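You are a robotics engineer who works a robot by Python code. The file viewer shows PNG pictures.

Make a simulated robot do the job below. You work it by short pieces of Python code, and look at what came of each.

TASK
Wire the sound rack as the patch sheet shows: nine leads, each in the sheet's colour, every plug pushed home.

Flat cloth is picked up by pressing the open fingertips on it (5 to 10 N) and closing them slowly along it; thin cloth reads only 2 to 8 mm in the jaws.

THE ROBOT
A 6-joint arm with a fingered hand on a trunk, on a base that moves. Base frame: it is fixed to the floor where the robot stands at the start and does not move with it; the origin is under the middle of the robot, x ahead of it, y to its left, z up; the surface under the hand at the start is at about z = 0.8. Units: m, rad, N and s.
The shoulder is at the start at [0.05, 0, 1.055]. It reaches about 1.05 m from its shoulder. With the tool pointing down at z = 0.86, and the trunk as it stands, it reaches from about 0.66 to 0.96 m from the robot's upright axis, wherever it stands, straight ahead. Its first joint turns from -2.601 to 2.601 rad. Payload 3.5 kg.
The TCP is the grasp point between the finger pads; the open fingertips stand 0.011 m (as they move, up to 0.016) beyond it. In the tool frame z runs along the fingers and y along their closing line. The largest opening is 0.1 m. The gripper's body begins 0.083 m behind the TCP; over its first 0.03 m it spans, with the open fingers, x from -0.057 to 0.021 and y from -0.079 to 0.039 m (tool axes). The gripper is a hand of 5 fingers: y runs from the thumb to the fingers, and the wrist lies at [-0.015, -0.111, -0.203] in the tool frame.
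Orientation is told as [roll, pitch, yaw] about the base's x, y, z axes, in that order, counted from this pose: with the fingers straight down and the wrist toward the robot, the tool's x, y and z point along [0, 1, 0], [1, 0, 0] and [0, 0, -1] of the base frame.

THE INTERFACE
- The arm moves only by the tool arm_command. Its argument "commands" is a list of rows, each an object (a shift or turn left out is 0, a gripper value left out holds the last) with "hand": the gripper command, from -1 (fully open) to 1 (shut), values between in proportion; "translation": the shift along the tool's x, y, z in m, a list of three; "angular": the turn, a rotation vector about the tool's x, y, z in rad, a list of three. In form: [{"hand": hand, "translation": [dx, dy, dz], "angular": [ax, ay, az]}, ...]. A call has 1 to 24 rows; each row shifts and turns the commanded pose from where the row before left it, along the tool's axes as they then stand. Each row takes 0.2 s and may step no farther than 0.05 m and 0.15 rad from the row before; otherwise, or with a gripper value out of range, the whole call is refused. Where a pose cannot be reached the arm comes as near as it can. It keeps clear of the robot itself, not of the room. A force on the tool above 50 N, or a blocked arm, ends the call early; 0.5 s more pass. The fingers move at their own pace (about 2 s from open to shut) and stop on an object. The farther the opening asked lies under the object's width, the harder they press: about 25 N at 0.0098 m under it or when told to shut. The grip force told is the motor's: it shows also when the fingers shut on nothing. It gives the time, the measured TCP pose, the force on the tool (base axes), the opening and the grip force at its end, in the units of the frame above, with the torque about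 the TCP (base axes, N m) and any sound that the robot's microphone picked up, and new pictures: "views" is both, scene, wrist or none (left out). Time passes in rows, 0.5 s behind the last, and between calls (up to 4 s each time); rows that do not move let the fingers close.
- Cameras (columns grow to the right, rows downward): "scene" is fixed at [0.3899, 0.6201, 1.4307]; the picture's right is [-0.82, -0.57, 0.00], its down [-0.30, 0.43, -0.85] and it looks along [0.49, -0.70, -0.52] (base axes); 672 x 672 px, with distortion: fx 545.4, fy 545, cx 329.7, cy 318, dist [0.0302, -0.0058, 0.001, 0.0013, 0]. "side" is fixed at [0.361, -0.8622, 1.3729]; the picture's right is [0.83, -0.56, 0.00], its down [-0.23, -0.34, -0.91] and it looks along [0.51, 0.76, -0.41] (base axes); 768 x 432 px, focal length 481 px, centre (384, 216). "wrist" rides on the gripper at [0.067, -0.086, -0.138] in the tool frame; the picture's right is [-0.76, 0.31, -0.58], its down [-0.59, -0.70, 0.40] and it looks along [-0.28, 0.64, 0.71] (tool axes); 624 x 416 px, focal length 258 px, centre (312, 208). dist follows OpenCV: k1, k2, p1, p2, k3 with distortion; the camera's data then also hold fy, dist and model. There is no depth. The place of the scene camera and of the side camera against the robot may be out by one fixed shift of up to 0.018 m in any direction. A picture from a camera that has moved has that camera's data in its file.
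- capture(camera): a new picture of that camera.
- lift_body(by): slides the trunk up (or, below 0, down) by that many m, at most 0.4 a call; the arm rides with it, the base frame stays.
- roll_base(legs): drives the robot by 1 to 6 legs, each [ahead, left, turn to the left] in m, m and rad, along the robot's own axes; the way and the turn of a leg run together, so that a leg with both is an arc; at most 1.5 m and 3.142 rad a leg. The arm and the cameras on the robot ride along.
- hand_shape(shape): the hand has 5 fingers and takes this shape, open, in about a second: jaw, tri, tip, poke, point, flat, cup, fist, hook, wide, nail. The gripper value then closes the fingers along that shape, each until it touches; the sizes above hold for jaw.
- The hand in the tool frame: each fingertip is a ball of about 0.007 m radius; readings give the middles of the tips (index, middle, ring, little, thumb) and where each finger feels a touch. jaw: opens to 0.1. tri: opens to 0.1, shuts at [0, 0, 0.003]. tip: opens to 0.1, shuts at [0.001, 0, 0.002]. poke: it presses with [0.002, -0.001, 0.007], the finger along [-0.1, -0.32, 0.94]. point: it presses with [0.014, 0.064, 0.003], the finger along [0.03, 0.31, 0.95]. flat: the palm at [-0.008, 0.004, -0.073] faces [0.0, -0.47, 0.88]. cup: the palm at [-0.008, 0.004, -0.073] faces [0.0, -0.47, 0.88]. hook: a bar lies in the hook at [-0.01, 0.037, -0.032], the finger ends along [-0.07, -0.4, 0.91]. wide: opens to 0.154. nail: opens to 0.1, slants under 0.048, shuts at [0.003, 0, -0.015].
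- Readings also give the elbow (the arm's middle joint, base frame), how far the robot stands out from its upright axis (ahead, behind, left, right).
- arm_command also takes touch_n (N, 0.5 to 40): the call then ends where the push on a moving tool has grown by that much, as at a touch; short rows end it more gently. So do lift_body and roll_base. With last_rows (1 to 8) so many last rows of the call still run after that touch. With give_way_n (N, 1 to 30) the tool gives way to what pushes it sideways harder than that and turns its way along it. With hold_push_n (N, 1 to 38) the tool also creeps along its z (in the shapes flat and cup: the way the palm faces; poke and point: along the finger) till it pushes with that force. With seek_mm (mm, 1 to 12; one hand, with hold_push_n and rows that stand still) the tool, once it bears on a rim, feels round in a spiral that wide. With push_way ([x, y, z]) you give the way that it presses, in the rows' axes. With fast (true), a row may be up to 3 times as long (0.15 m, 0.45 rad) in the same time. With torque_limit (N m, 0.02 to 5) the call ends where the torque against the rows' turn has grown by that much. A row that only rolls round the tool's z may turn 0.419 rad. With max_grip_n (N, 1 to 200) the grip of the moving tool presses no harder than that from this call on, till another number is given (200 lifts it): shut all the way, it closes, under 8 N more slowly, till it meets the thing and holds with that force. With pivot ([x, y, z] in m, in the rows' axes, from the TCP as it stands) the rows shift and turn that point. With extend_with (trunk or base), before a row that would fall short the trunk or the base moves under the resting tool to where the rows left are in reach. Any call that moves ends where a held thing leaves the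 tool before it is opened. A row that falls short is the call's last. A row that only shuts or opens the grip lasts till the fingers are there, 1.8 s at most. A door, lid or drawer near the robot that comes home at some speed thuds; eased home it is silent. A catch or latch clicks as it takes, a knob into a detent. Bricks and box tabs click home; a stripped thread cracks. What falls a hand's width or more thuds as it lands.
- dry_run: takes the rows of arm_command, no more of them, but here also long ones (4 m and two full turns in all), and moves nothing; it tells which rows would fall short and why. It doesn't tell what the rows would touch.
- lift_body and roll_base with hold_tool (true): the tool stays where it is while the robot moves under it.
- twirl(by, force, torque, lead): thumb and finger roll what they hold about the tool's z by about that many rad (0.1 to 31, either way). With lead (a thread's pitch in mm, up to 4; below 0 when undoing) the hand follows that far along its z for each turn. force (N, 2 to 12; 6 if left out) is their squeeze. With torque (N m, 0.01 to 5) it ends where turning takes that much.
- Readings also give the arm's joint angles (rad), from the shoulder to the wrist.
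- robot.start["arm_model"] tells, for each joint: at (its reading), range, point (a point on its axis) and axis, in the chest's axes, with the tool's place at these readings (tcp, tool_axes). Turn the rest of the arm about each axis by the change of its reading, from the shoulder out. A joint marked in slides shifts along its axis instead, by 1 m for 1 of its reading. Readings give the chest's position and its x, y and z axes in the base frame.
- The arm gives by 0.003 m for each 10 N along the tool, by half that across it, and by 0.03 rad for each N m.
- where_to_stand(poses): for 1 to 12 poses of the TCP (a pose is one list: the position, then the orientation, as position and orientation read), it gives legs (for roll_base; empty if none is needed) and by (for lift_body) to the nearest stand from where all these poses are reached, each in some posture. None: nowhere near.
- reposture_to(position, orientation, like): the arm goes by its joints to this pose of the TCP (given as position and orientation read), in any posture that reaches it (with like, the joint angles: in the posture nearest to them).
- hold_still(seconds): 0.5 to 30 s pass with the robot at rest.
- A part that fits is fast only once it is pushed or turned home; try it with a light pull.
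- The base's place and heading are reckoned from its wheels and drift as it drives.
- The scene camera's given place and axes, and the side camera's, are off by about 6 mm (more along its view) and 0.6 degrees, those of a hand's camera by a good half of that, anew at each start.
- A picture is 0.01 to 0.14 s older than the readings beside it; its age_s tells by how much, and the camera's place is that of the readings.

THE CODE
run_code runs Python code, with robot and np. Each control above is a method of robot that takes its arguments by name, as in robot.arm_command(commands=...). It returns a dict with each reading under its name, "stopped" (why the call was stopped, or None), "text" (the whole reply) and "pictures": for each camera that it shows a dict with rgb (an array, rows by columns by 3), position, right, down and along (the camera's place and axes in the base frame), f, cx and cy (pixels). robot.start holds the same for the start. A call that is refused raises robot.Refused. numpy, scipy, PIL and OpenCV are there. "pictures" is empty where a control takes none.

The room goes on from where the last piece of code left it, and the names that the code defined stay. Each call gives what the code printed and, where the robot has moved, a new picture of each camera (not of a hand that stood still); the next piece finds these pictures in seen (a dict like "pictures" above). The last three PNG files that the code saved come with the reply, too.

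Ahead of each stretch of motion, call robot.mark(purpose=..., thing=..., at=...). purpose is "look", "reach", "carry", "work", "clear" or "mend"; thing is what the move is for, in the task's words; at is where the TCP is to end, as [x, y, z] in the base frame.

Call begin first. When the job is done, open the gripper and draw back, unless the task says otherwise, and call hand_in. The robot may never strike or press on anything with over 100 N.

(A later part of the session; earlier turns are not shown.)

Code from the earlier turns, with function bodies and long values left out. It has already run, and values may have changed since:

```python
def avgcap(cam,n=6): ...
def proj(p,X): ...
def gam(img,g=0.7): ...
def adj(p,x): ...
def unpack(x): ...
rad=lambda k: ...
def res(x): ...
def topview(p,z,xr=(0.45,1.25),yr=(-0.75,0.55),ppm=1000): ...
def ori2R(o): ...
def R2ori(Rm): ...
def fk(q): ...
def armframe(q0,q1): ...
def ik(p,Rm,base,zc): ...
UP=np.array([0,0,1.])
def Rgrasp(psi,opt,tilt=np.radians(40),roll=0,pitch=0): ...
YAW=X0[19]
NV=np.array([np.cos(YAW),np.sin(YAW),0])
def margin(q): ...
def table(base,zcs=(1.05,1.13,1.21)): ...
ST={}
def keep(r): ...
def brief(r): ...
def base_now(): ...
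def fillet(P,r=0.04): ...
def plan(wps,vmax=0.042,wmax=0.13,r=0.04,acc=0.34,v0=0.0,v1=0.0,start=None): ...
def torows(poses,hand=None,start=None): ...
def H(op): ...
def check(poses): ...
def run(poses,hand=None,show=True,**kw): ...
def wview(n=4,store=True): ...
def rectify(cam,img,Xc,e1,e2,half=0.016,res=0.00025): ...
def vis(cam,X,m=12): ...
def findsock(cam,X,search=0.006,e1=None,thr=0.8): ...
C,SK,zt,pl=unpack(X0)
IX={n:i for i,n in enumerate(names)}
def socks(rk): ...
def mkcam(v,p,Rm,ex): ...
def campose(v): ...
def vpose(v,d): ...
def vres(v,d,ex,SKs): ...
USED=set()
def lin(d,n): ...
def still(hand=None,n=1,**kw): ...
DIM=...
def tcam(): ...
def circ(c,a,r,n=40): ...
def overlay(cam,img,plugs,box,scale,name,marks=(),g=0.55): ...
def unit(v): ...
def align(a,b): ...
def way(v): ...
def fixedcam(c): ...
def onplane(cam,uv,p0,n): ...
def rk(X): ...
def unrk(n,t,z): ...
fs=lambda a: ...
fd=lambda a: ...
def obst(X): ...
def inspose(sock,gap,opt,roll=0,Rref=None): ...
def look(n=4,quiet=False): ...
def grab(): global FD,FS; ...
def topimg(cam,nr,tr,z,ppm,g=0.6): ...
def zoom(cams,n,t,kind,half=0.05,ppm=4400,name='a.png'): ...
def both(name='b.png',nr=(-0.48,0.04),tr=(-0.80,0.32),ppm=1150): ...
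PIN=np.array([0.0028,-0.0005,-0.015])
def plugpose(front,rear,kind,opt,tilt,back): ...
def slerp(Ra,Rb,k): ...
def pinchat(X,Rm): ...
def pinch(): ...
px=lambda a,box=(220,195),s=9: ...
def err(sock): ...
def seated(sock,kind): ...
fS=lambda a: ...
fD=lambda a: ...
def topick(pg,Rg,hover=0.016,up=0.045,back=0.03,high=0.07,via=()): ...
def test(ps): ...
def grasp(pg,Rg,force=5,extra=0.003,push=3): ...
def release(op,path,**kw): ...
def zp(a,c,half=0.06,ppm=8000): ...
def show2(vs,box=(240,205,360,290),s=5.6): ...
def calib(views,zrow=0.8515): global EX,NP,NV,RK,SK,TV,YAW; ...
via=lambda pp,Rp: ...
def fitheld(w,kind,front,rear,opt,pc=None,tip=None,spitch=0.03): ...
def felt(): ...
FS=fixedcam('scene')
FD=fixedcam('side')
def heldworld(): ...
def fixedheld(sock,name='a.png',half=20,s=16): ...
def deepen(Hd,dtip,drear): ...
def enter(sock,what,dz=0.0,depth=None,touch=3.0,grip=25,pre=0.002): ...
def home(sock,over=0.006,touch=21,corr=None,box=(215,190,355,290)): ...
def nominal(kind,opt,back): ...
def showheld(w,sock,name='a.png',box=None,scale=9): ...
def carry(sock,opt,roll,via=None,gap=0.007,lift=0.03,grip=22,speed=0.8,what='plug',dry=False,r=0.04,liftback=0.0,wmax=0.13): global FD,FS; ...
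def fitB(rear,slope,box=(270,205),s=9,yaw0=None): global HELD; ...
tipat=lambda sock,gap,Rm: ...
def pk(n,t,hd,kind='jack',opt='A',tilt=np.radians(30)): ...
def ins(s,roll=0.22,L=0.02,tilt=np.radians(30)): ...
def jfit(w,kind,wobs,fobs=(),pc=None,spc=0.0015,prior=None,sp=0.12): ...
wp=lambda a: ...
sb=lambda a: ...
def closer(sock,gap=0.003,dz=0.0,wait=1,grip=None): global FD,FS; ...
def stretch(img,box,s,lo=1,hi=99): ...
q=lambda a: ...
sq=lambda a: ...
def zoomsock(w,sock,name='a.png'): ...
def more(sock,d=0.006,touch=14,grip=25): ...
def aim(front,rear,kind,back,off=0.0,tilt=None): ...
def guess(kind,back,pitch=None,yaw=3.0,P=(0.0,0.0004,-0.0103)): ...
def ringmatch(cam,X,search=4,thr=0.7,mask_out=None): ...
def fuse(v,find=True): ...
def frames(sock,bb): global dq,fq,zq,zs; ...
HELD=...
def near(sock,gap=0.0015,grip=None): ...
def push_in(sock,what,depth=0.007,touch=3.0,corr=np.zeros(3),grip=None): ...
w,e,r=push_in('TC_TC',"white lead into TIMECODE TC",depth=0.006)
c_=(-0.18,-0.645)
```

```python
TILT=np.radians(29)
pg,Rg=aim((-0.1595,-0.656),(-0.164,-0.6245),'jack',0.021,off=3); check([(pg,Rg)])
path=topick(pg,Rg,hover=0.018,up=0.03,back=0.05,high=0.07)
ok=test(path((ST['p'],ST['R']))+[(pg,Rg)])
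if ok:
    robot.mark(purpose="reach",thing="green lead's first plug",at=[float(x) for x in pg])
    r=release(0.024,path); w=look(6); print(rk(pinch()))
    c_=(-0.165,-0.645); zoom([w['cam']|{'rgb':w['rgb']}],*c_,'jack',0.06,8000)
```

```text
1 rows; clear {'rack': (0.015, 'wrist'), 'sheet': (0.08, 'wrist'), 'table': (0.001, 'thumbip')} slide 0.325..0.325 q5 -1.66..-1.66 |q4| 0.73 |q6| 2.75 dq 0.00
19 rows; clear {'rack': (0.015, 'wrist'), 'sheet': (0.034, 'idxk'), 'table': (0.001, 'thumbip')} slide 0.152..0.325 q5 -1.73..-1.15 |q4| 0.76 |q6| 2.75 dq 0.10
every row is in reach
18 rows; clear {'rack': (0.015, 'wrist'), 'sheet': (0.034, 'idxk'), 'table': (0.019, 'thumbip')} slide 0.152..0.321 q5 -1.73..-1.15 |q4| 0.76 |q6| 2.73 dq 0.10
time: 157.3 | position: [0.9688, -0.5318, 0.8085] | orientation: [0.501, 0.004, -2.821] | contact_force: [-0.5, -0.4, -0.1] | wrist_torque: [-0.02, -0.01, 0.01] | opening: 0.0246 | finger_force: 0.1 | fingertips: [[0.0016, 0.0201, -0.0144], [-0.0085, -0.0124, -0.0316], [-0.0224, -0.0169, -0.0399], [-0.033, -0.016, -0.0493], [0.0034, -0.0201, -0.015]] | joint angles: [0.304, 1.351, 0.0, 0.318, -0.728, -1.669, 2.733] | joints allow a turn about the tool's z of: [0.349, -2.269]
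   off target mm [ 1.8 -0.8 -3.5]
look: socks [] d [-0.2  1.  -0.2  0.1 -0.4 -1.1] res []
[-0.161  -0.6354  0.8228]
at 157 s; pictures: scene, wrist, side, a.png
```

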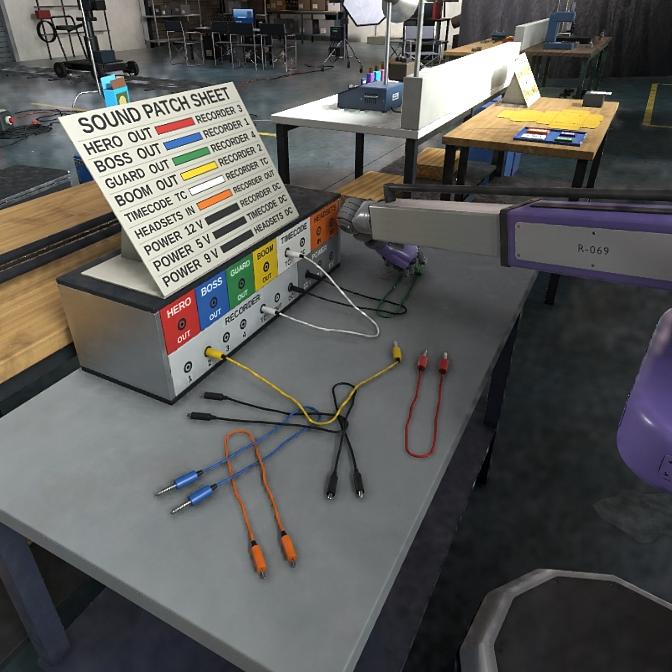

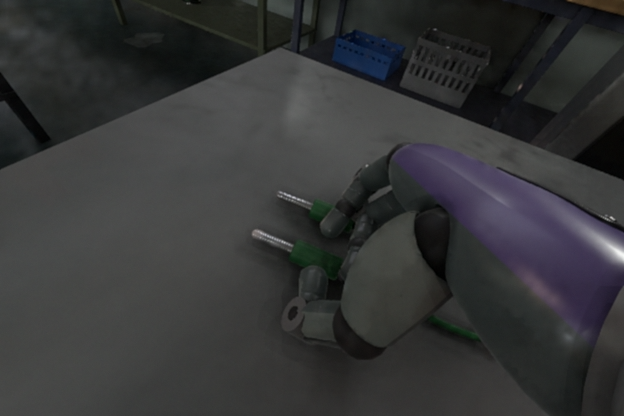

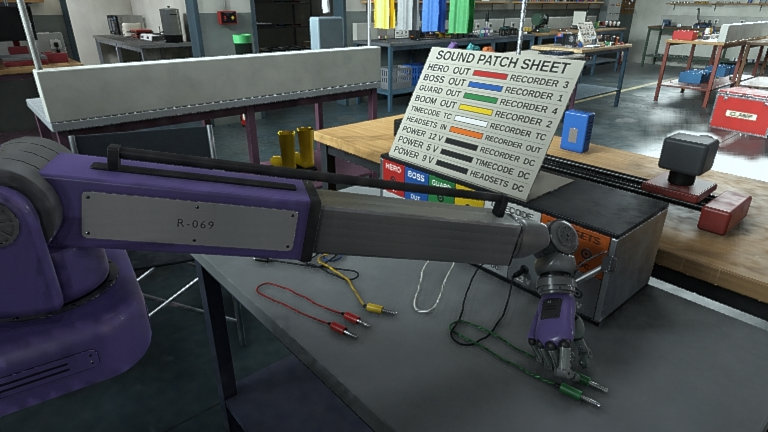

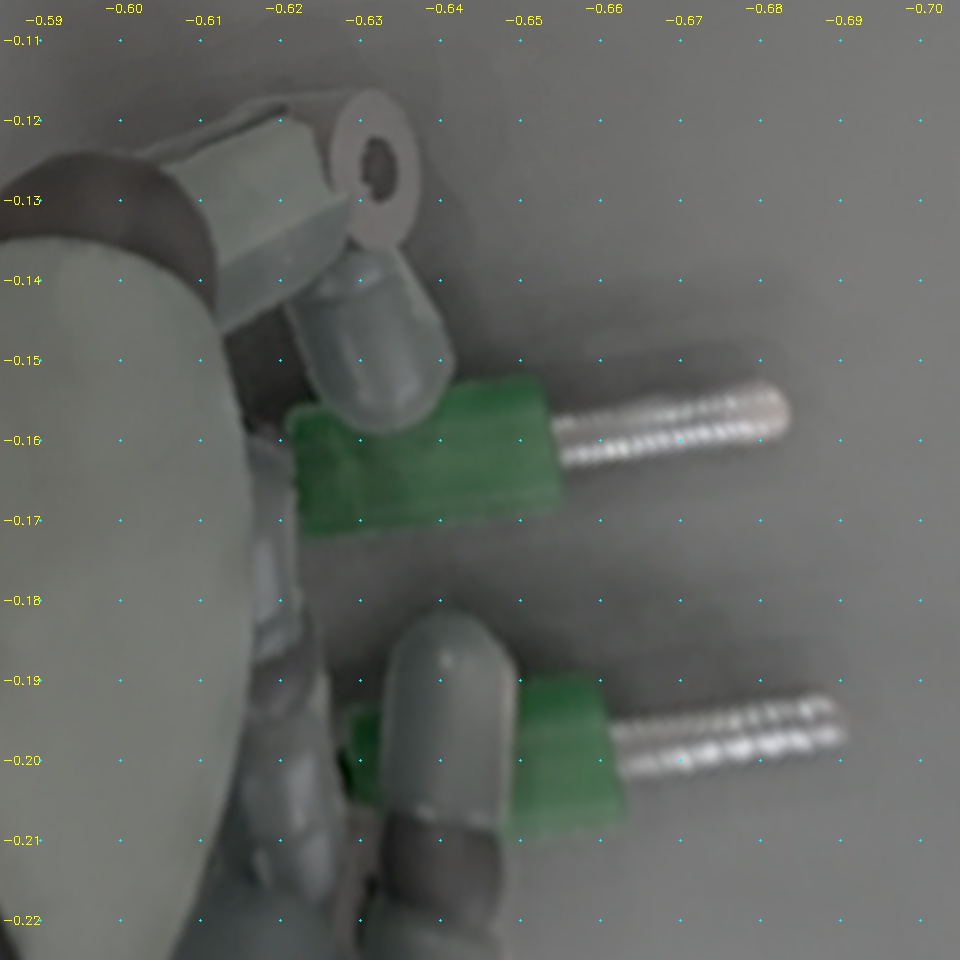

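```python
pg,Rg=aim(zp((556,440),c_),zp((297,472),c_),'jack',0.021,off=3); check([(pg,Rg)])
w0,w1=grasp(pg,Rg)
HELD=nominal('jack','A',0.021); show2((w0,w1),box=(230,205,350,290)); print(ST['touch'],ST['opening'])
```

```text
1 rows; clear {'rack': (0.012, 'wrist'), 'sheet': (0.079, 'wrist'), 'table': (0.001, 'thumbip')} slide 0.323..0.323 q5 -1.67..-1.67 |q4| 0.73 |q6| 2.76 dq 0.00
down: [0.9679, -0.5311, 0.7954] [1.0, -0.1, 0.8] None stopped in row 4: the force on
pinch [-0.1619 -0.6342  0.8103]
time: 160.8 | position: [0.9663, -0.5288, 0.7946] | orientation: [0.506, 0.004, -2.849] | contact_force: [-0.7, 1.6, 3.5] | mean force: [0.78, 0.94, 3.69] | wrist_torque: [0.02, 0.0, 0.03] | opening: 0.0089 | finger_force: 4.9 | fingertips: [[0.0035, 0.0122, -0.0155], [-0.009, -0.0163, -0.0439], [-0.0229, -0.0185, -0.0514], [-0.0324, -0.0167, -0.0603], [0.0027, -0.013, -0.0169]] | touch: [[0.0039, 0.0069, -0.0136], -, -, -, [0.003, -0.0068, -0.0146]] | joint angles: [0.302, 1.335, 0.0, 0.323, -0.723, -1.676, 2.766] | joints allow a turn about the tool's z of: [0.175, -2.269]
pinch [-0.1622 -0.6328  0.8093]
[[0.0039, 0.0069, -0.0136], None, None, None, [0.003, -0.0068, -0.0146]] 0.0089
at 161 s; pictures: scene, wrist, side, a.png
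```

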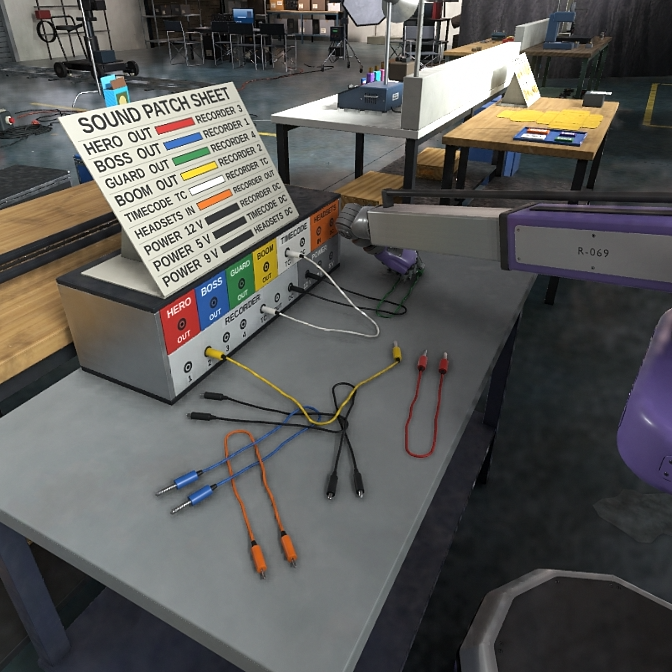

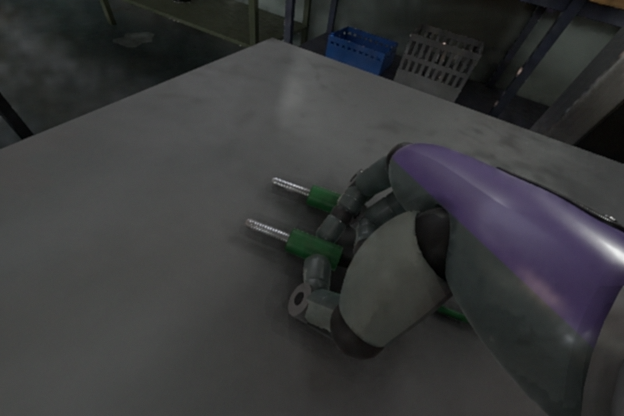

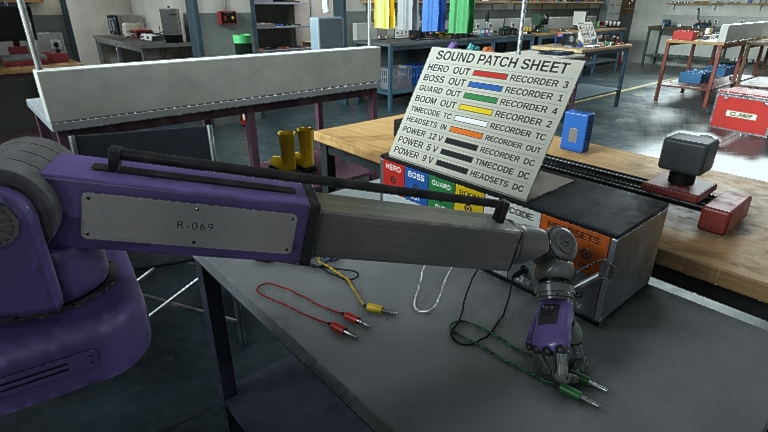

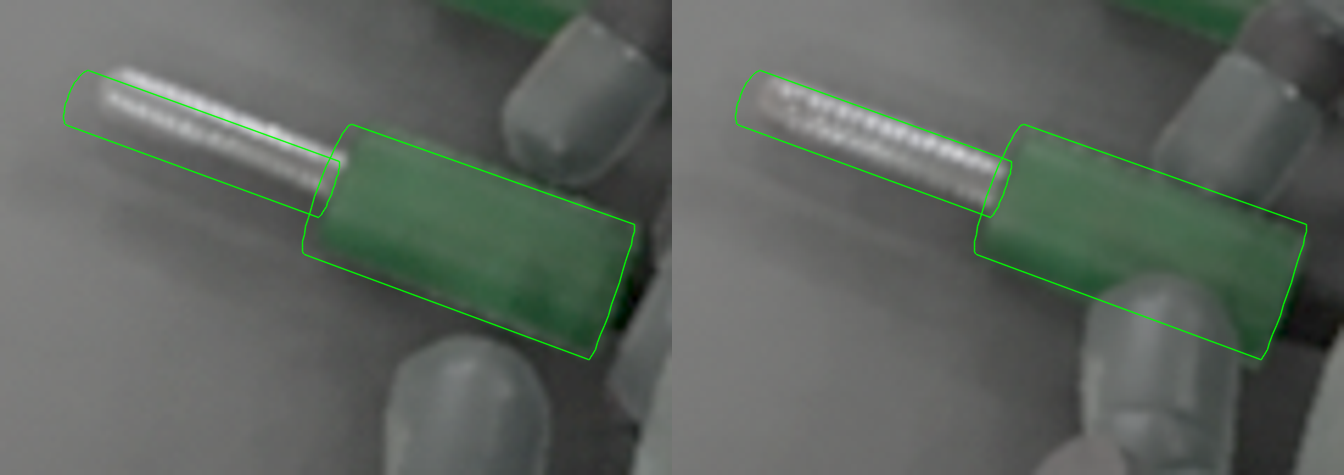

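```python
def at(n,t,z,hd,tilt=None,roll=0.0):
    R_=Rgrasp(YAW+np.radians(hd),'A',TILT if tilt is None else np.radians(tilt),roll=roll); return unrk(n,t,z)-R_@PIN,R_
HELD=guess('jack',0.0205,yaw=1,P=(0.0012,0.0003,-0.0118))
wps=[(ST['p']+0.04*UP-0.005*NV,ST['R'],0.35),at(-0.23,-0.58,0.93,-60)+(0.8,),at(-0.29,-0.42,1.0,-38)+(0.8,),at(-0.30,-0.24,0.97,-38)+(0.7,)]
ps=plan(wps,r=0.08); ok=test(ps)
pp,Rp=inspose('R4',0.008,'A',0.24); check(plan([at(-0.21,-0.165,0.90,-10,roll=0.15),(pp,Rp)],start=ps[-1]))
if ok:
    robot.mark(purpose="carry",thing="green lead's first plug",at=[float(x) for x in pp])
    r=run(ps,1.0,max_grip_n=16); w=look(3); grab(); both()
```

```text
20 rows; clear {'rack': (0.013, 'wrist'), 'sheet': (0.075, 'wrist'), 'table': (0.012, 'thumbip')} slide -0.008..0.319 q5 -1.74..-1.51 |q4| 0.80 |q6| 2.76 dq 0.08
would fall short: row 14, 15, 17 (row 14: joint 3 at its end (1 is at the shoulder); short by 0.011 m and 0.0 rad; the last pose is in reach with the trunk moved by 0.05 m; with extend_with the robot looks for a place from which the rows are in reach)
11 rows; clear {'rack': (0.049, 'cam'), 'sheet': (0.052, 'cam'), 'table': (0.043, 'ringp')} slide -0.001..0.154 q5 -1.72..-1.06 |q4| 0.76 |q6| 2.56 dq 0.11
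at 161 s; pictures: scene, wrist, side
```

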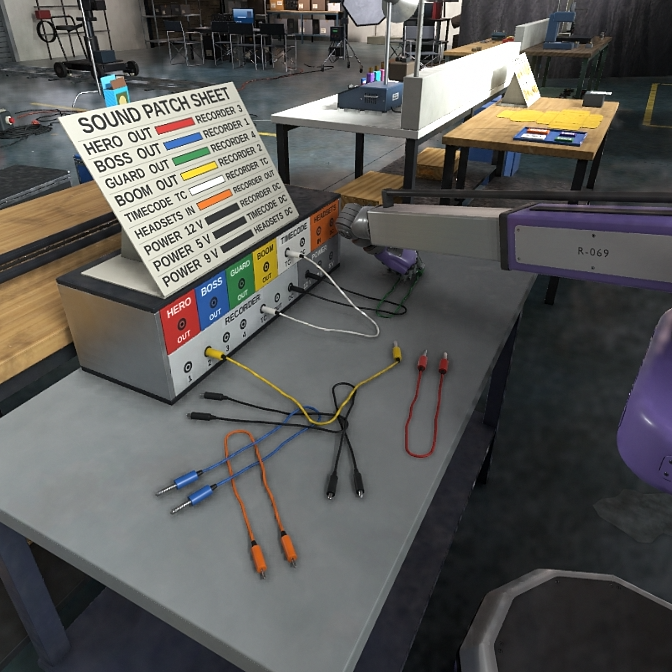

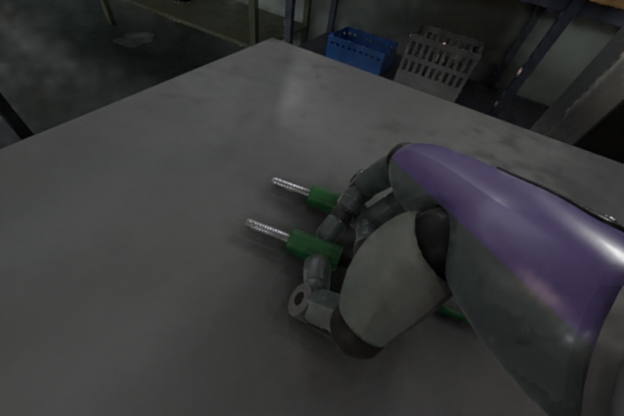

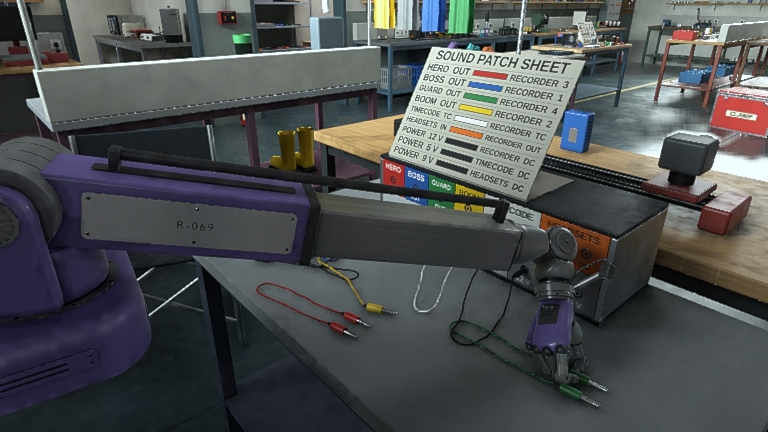

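```python
wps=[(ST['p']+0.04*UP-0.005*NV,ST['R'],0.35),at(-0.225,-0.58,0.93,-62)+(0.8,),at(-0.275,-0.42,0.99,-43)+(0.8,),at(-0.285,-0.24,0.96,-42)+(0.7,)]
ps=plan(wps,r=0.08); Q=check(ps)
if Q[:,3].min()>0.008:
    robot.mark(purpose="carry",thing="green lead's first plug",at=[float(x) for x in pp])
    r=run(ps,1.0,max_grip_n=16); w=look(3); grab(); both()
```

```text
20 rows; clear {'rack': (0.013, 'wrist'), 'sheet': (0.075, 'wrist'), 'table': (0.011, 'thumbip')} slide 0.019..0.320 q5 -1.77..-1.57 |q4| 0.80 |q6| 2.76 dq 0.08
time: 165.8 | position: [0.8025, -0.1534, 0.9442] | orientation: [0.508, -0.004, -2.189] | contact_force: [-0.7, 0.2, -1.6] | wrist_torque: [0.0, -0.02, 0.03] | opening: 0.0051 | finger_force: 15.7 | fingertips: [[0.005, 0.0104, -0.0144], [-0.008, -0.0152, -0.049], [-0.0226, -0.0193, -0.0551], [-0.0321, -0.0168, -0.0622], [0.0053, -0.0127, -0.0159]] | touch: [[0.0034, 0.0077, -0.0135], -, -, -, [0.0031, -0.007, -0.0131]] | joint angles: [-0.323, 1.491, 0.0, 0.026, -0.754, -1.77, 2.63] | joints allow a turn about the tool's z of: [0.524, -0.175]
   off target mm [ 1.8 -1.8 -1.3] rad [-0.004  0.001 -0.005]
look: socks [] d [-0.6  0.9 -0.3 -0.3  0.1  0.3] res []
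at 166 s; pictures: scene, wrist, side, b.png
```

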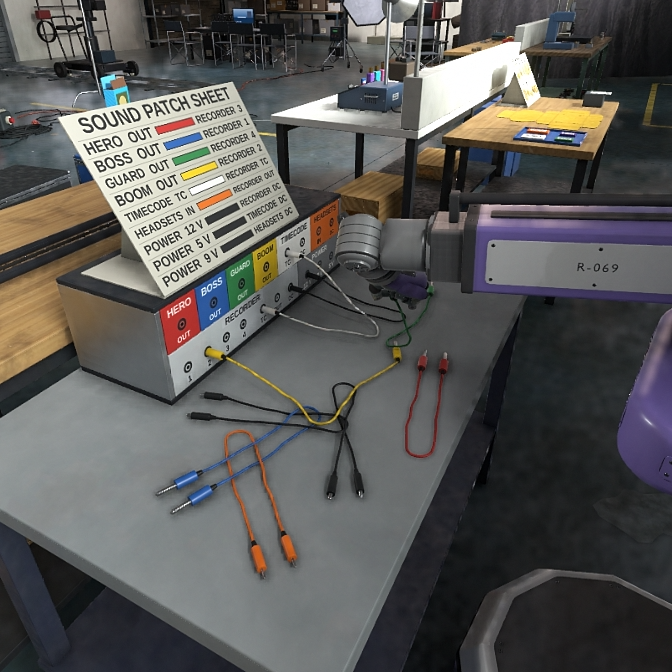

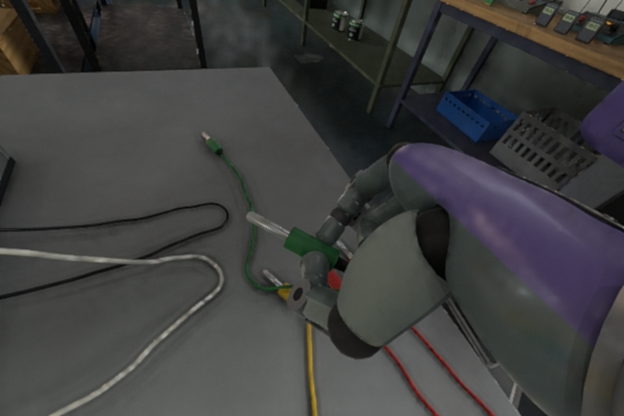

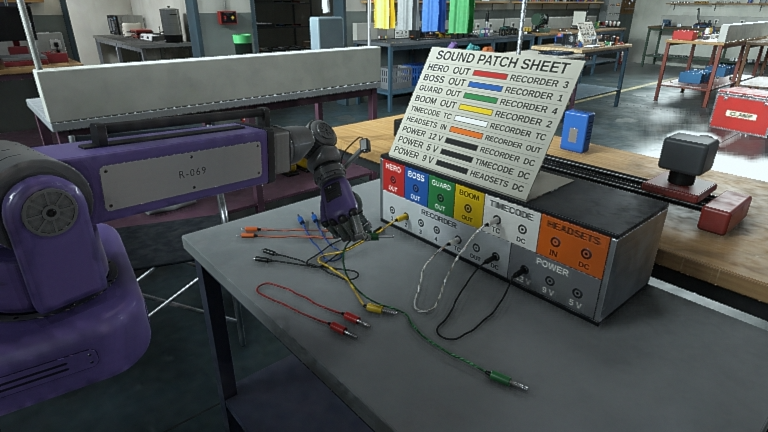

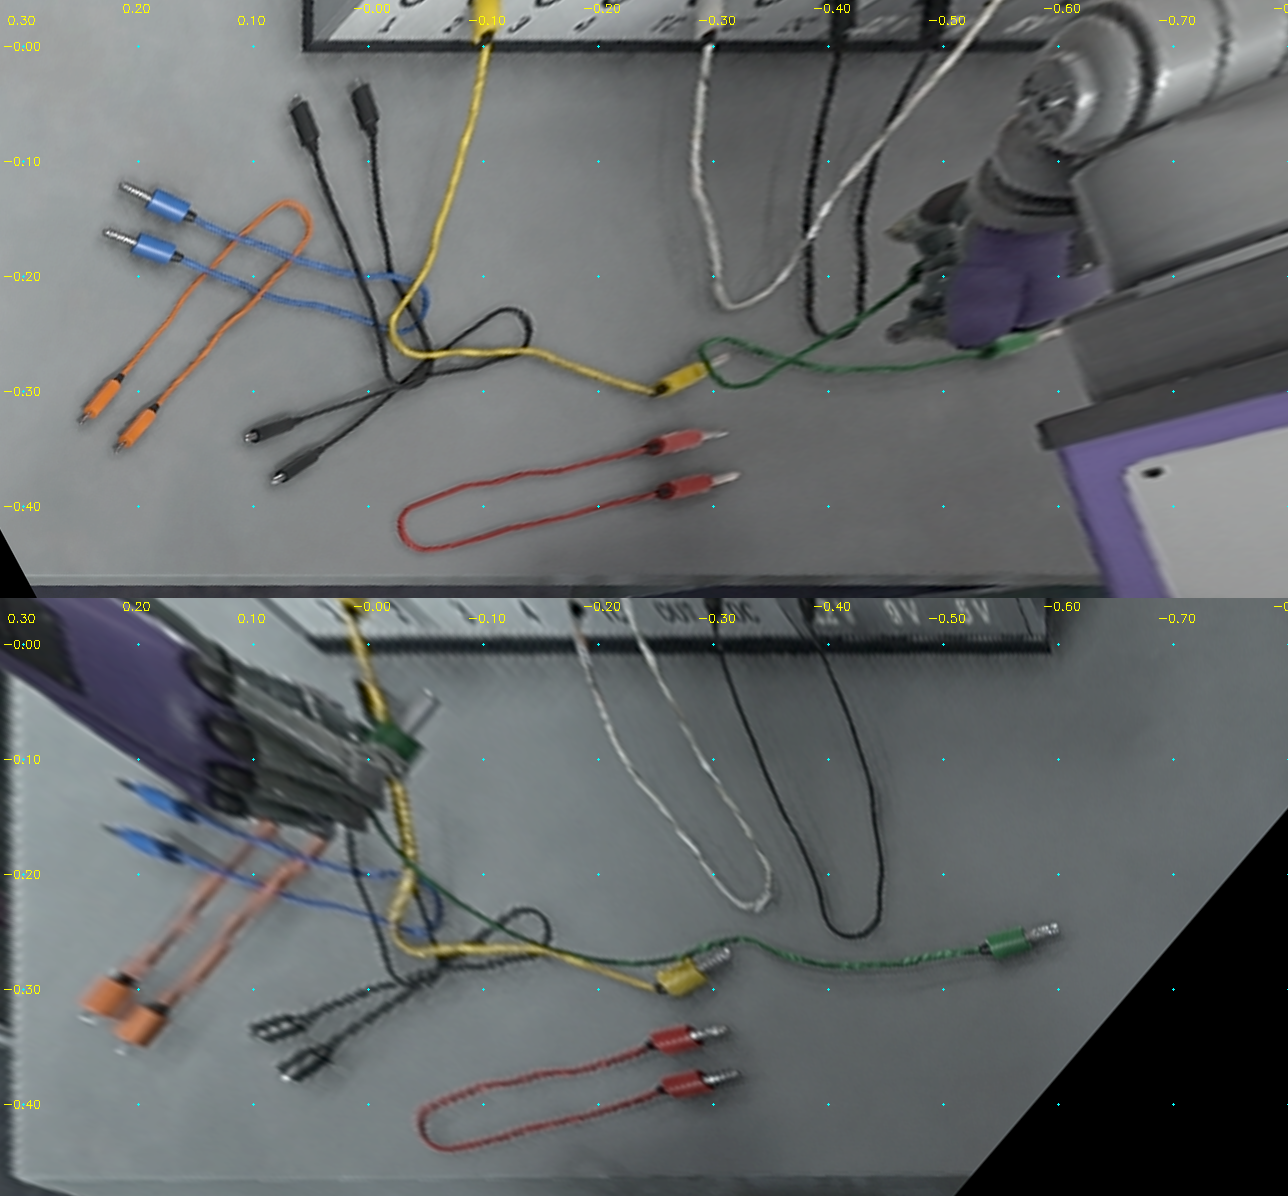

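```python
def arrive(sock,wps,roll,gap=0.008,grip=None,what='plug',r=0.05):
    pp,Rp=inspose(sock,gap,'A',roll)
    ps=plan(list(wps)+[(pp-0.02*NV,Rp,0.8),(pp,Rp,0.35)],r=r); ps.append(ps[-1])
    Q=check(ps+[inspose(sock,-DIM[HELD['kind']]['pin']-0.004,'A',roll)])
    assert Q[:,3].min()>0.004 and Q[:,3].max()<0.332 and abs(Q[:,5]).max()<2.0 and abs(Q[:,6]).max()<3.0
    robot.mark(purpose="carry",thing=what,at=[float(x) for x in pp])
    kw={} if grip is None else {'max_grip_n':grip}
    run(ps,1.0,**kw); return survey(sock)
def survey(sock):
    global FS,FD
    w=look(12); w=look(8,True); showheld(w,sock); FS['rgb']=avgcap('scene',16)['rgb']; FD['rgb']=avgcap('side',8)['rgb']
    bb=zoomsock(w,sock,'b.png'); frames(sock,bb); fixedheld(sock,'c.png'); return w
w=arrive('R4',[at(-0.2,-0.17,0.905,-12,roll=0.14)+(0.8,)],0.24,grip=22,what="green lead's first plug")
```

```text
15 rows; clear {'rack': (0.012, 'cam'), 'sheet': (0.013, 'cam'), 'table': (0.043, 'ringp')} slide 0.027..0.196 q5 -1.75..-1.06 |q4| 0.75 |q6| 2.62 dq 0.09
time: 169.0 | position: [1.0171, -0.0423, 0.8399] | orientation: [0.508, 0.239, -1.43] | contact_force: [-0.6, 0.4, 0.1] | wrist_torque: [0.01, -0.01, 0.0] | opening: 0.0039 | finger_force: 22.0 | fingertips: [[0.005, 0.0104, -0.0144], [-0.008, -0.0152, -0.049], [-0.0226, -0.0193, -0.0551], [-0.0321, -0.0168, -0.0622], [0.0036, -0.0111, -0.0153]] | touch: [[0.0027, 0.0071, -0.0117], -, -, -, [0.0024, -0.0063, -0.0102]] | joint angles: [-0.271, 1.375, 0.0, 0.154, -0.56, -1.063, 2.122] | joints allow a turn about the tool's z of: [1.396, -1.222]
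   off target mm [-0.6  1.  -1.2] rad [-0.001  0.002  0.003]
look: socks ['GUARD', 'R3', 'R4', 'R_OUT'] d [ 0.2 -0.1 -0.3  1.1  0.9  0.5] res [0.1  0.13 0.47 0.02]
tip-socket (n,t,z) mm [-8.3  1.1 -1.6] axis t,z deg [ 0.2 -0.2]
at 169 s; pictures: scene, wrist, side, a.png, b.png, c.png
```

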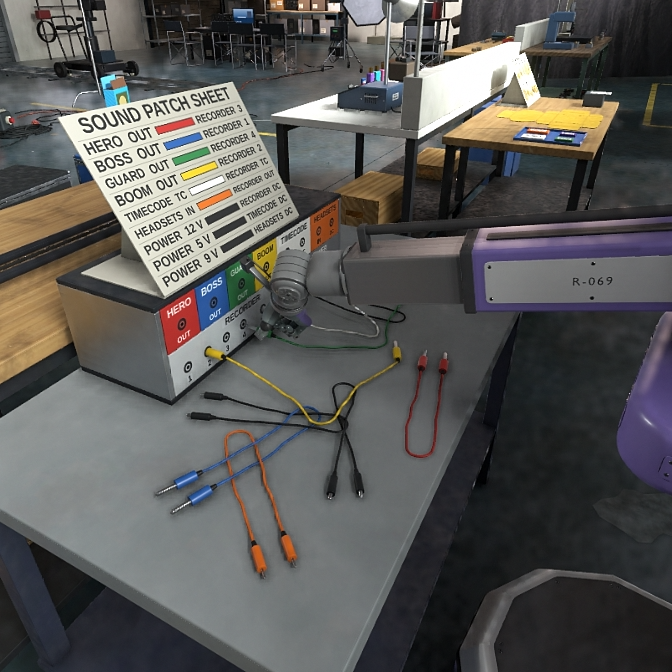

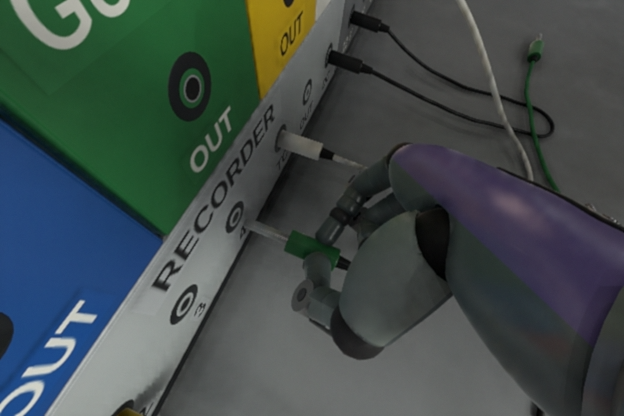

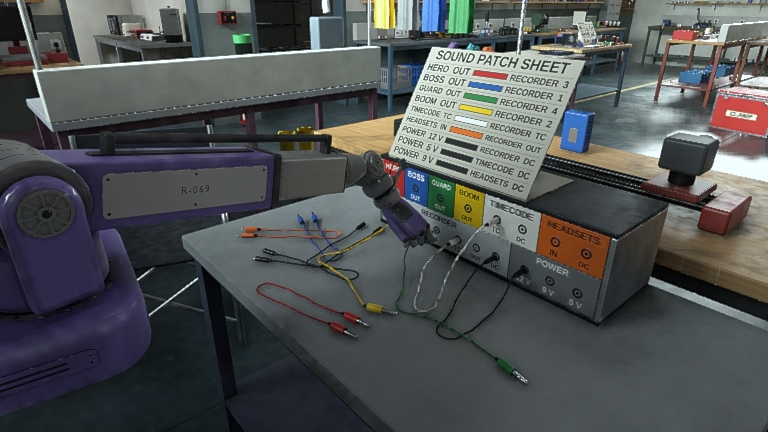

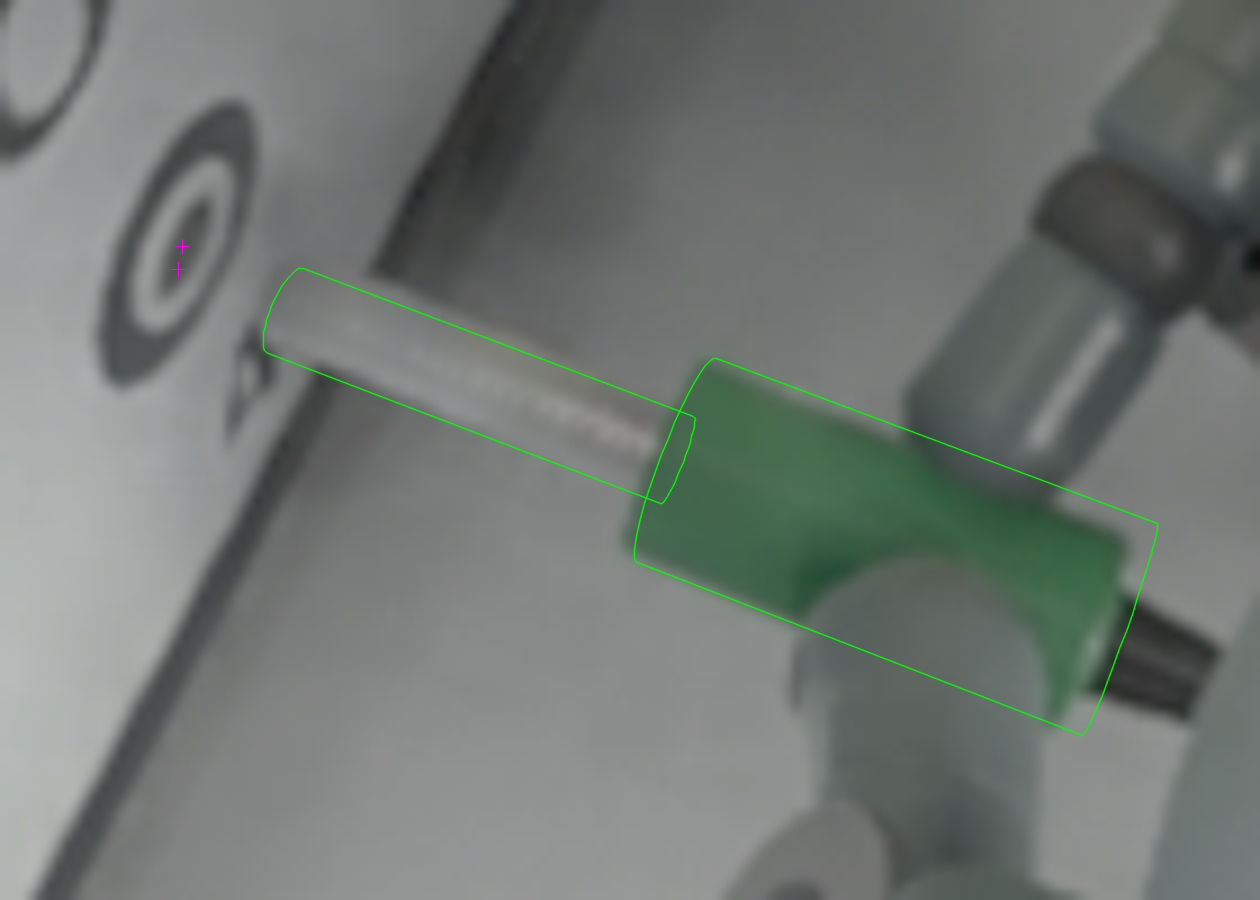

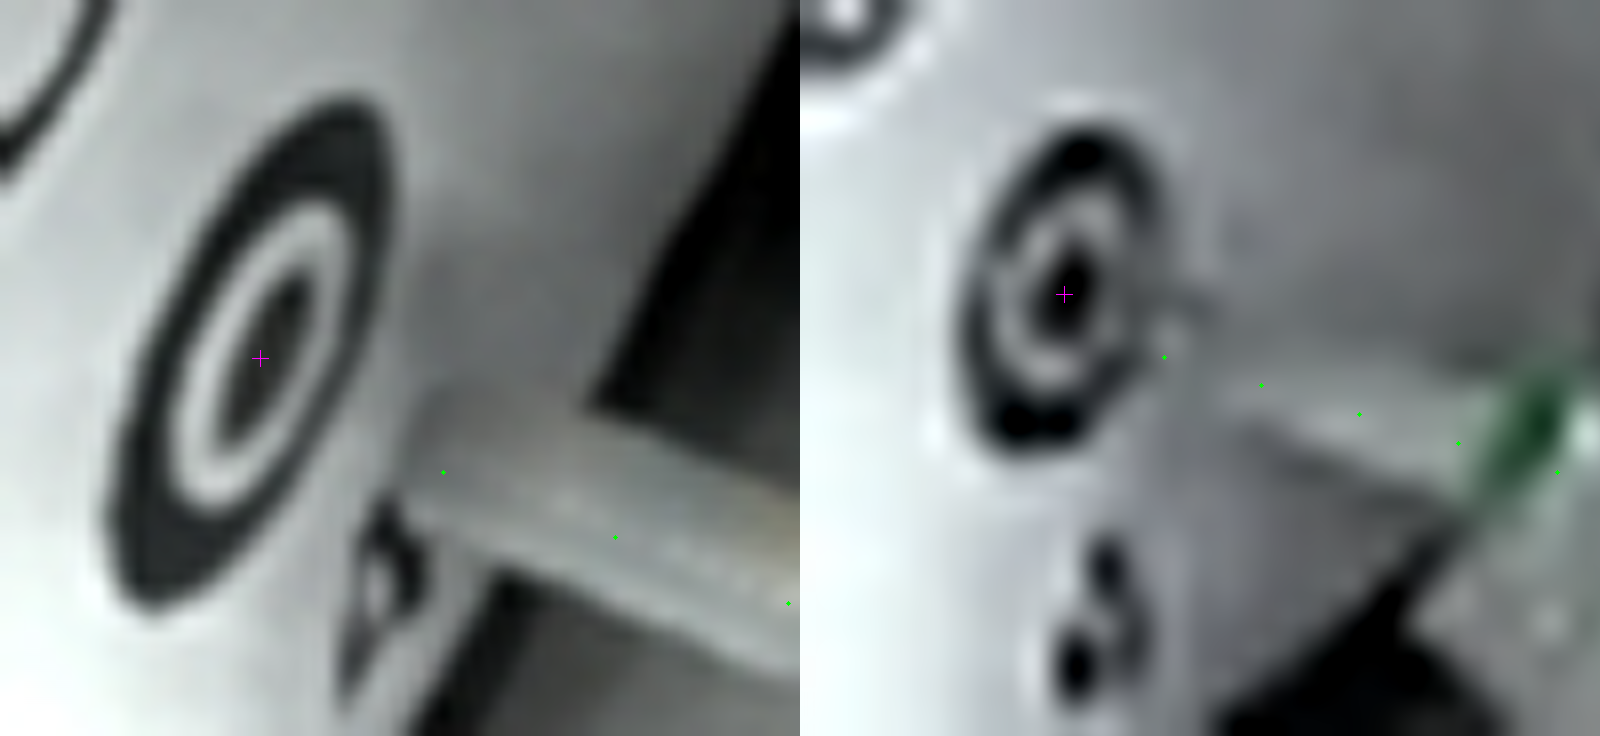

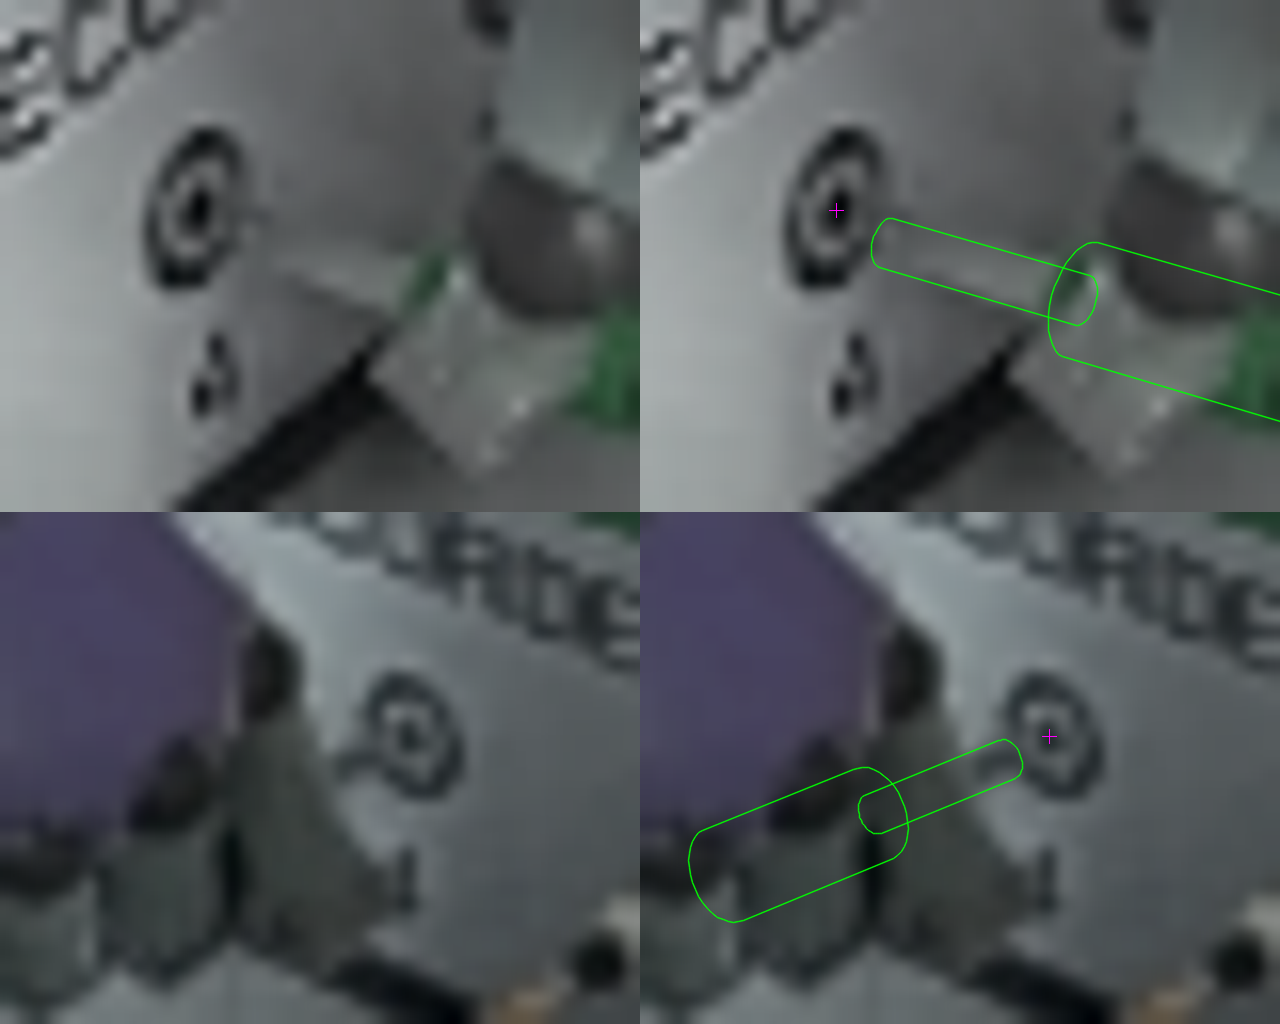

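```python
def soff(cam,sock):
    f_=ringmatch(cam,SK[IX[sock]],search=2,thr=0.6); return np.zeros(2) if f_ is None else proj(cam,SK[IX[sock]])[0]-f_[0]
off=proj(FS,SK[IX['R4']])[0]-zs((1066,292)); print(off,soff(FS,'R4'),soff(FD,'R4'))
HELD=jfit(w,'jack',[('front',wp((667,453)),0.4),('rear',wp((1092,632)),0.7),('axis',zq((542,488)),0.3)],
   [(FS,'axis',zs((1360,402))+off,0.3),(FS,'axis',zs((1460,432))+off,0.3),(FS,'axis',zs((1200,350))+off,0.4),(FD,'axis',dq((355,764))+soff(FD,'R4'),0.5)],pc=felt(),spc=0.003)
showheld(w,'R4'); zoomsock(w,'R4','b.png'); fixedheld('R4','c.png')
```

```text
[-0.0549  0.056 ] [-0.1316  0.0825] [-0.2281 -0.1062]
res [ 0.5 -0.   0.2 -0.1 -0.4 -0.7 -0.   1.2  0.1 -0.2  0.1  0.6 -0.3  0. ] 
 axis at pinch [  0.6   0.7 -10.4] behind front 21.4 pitch 25.8 yaw 0.9
tip-socket (n,t,z) mm [-7.3  0.5 -0.4] axis t,z deg [-0.4  3. ]
at 169 s; pictures: a.png, b.png, c.png
```

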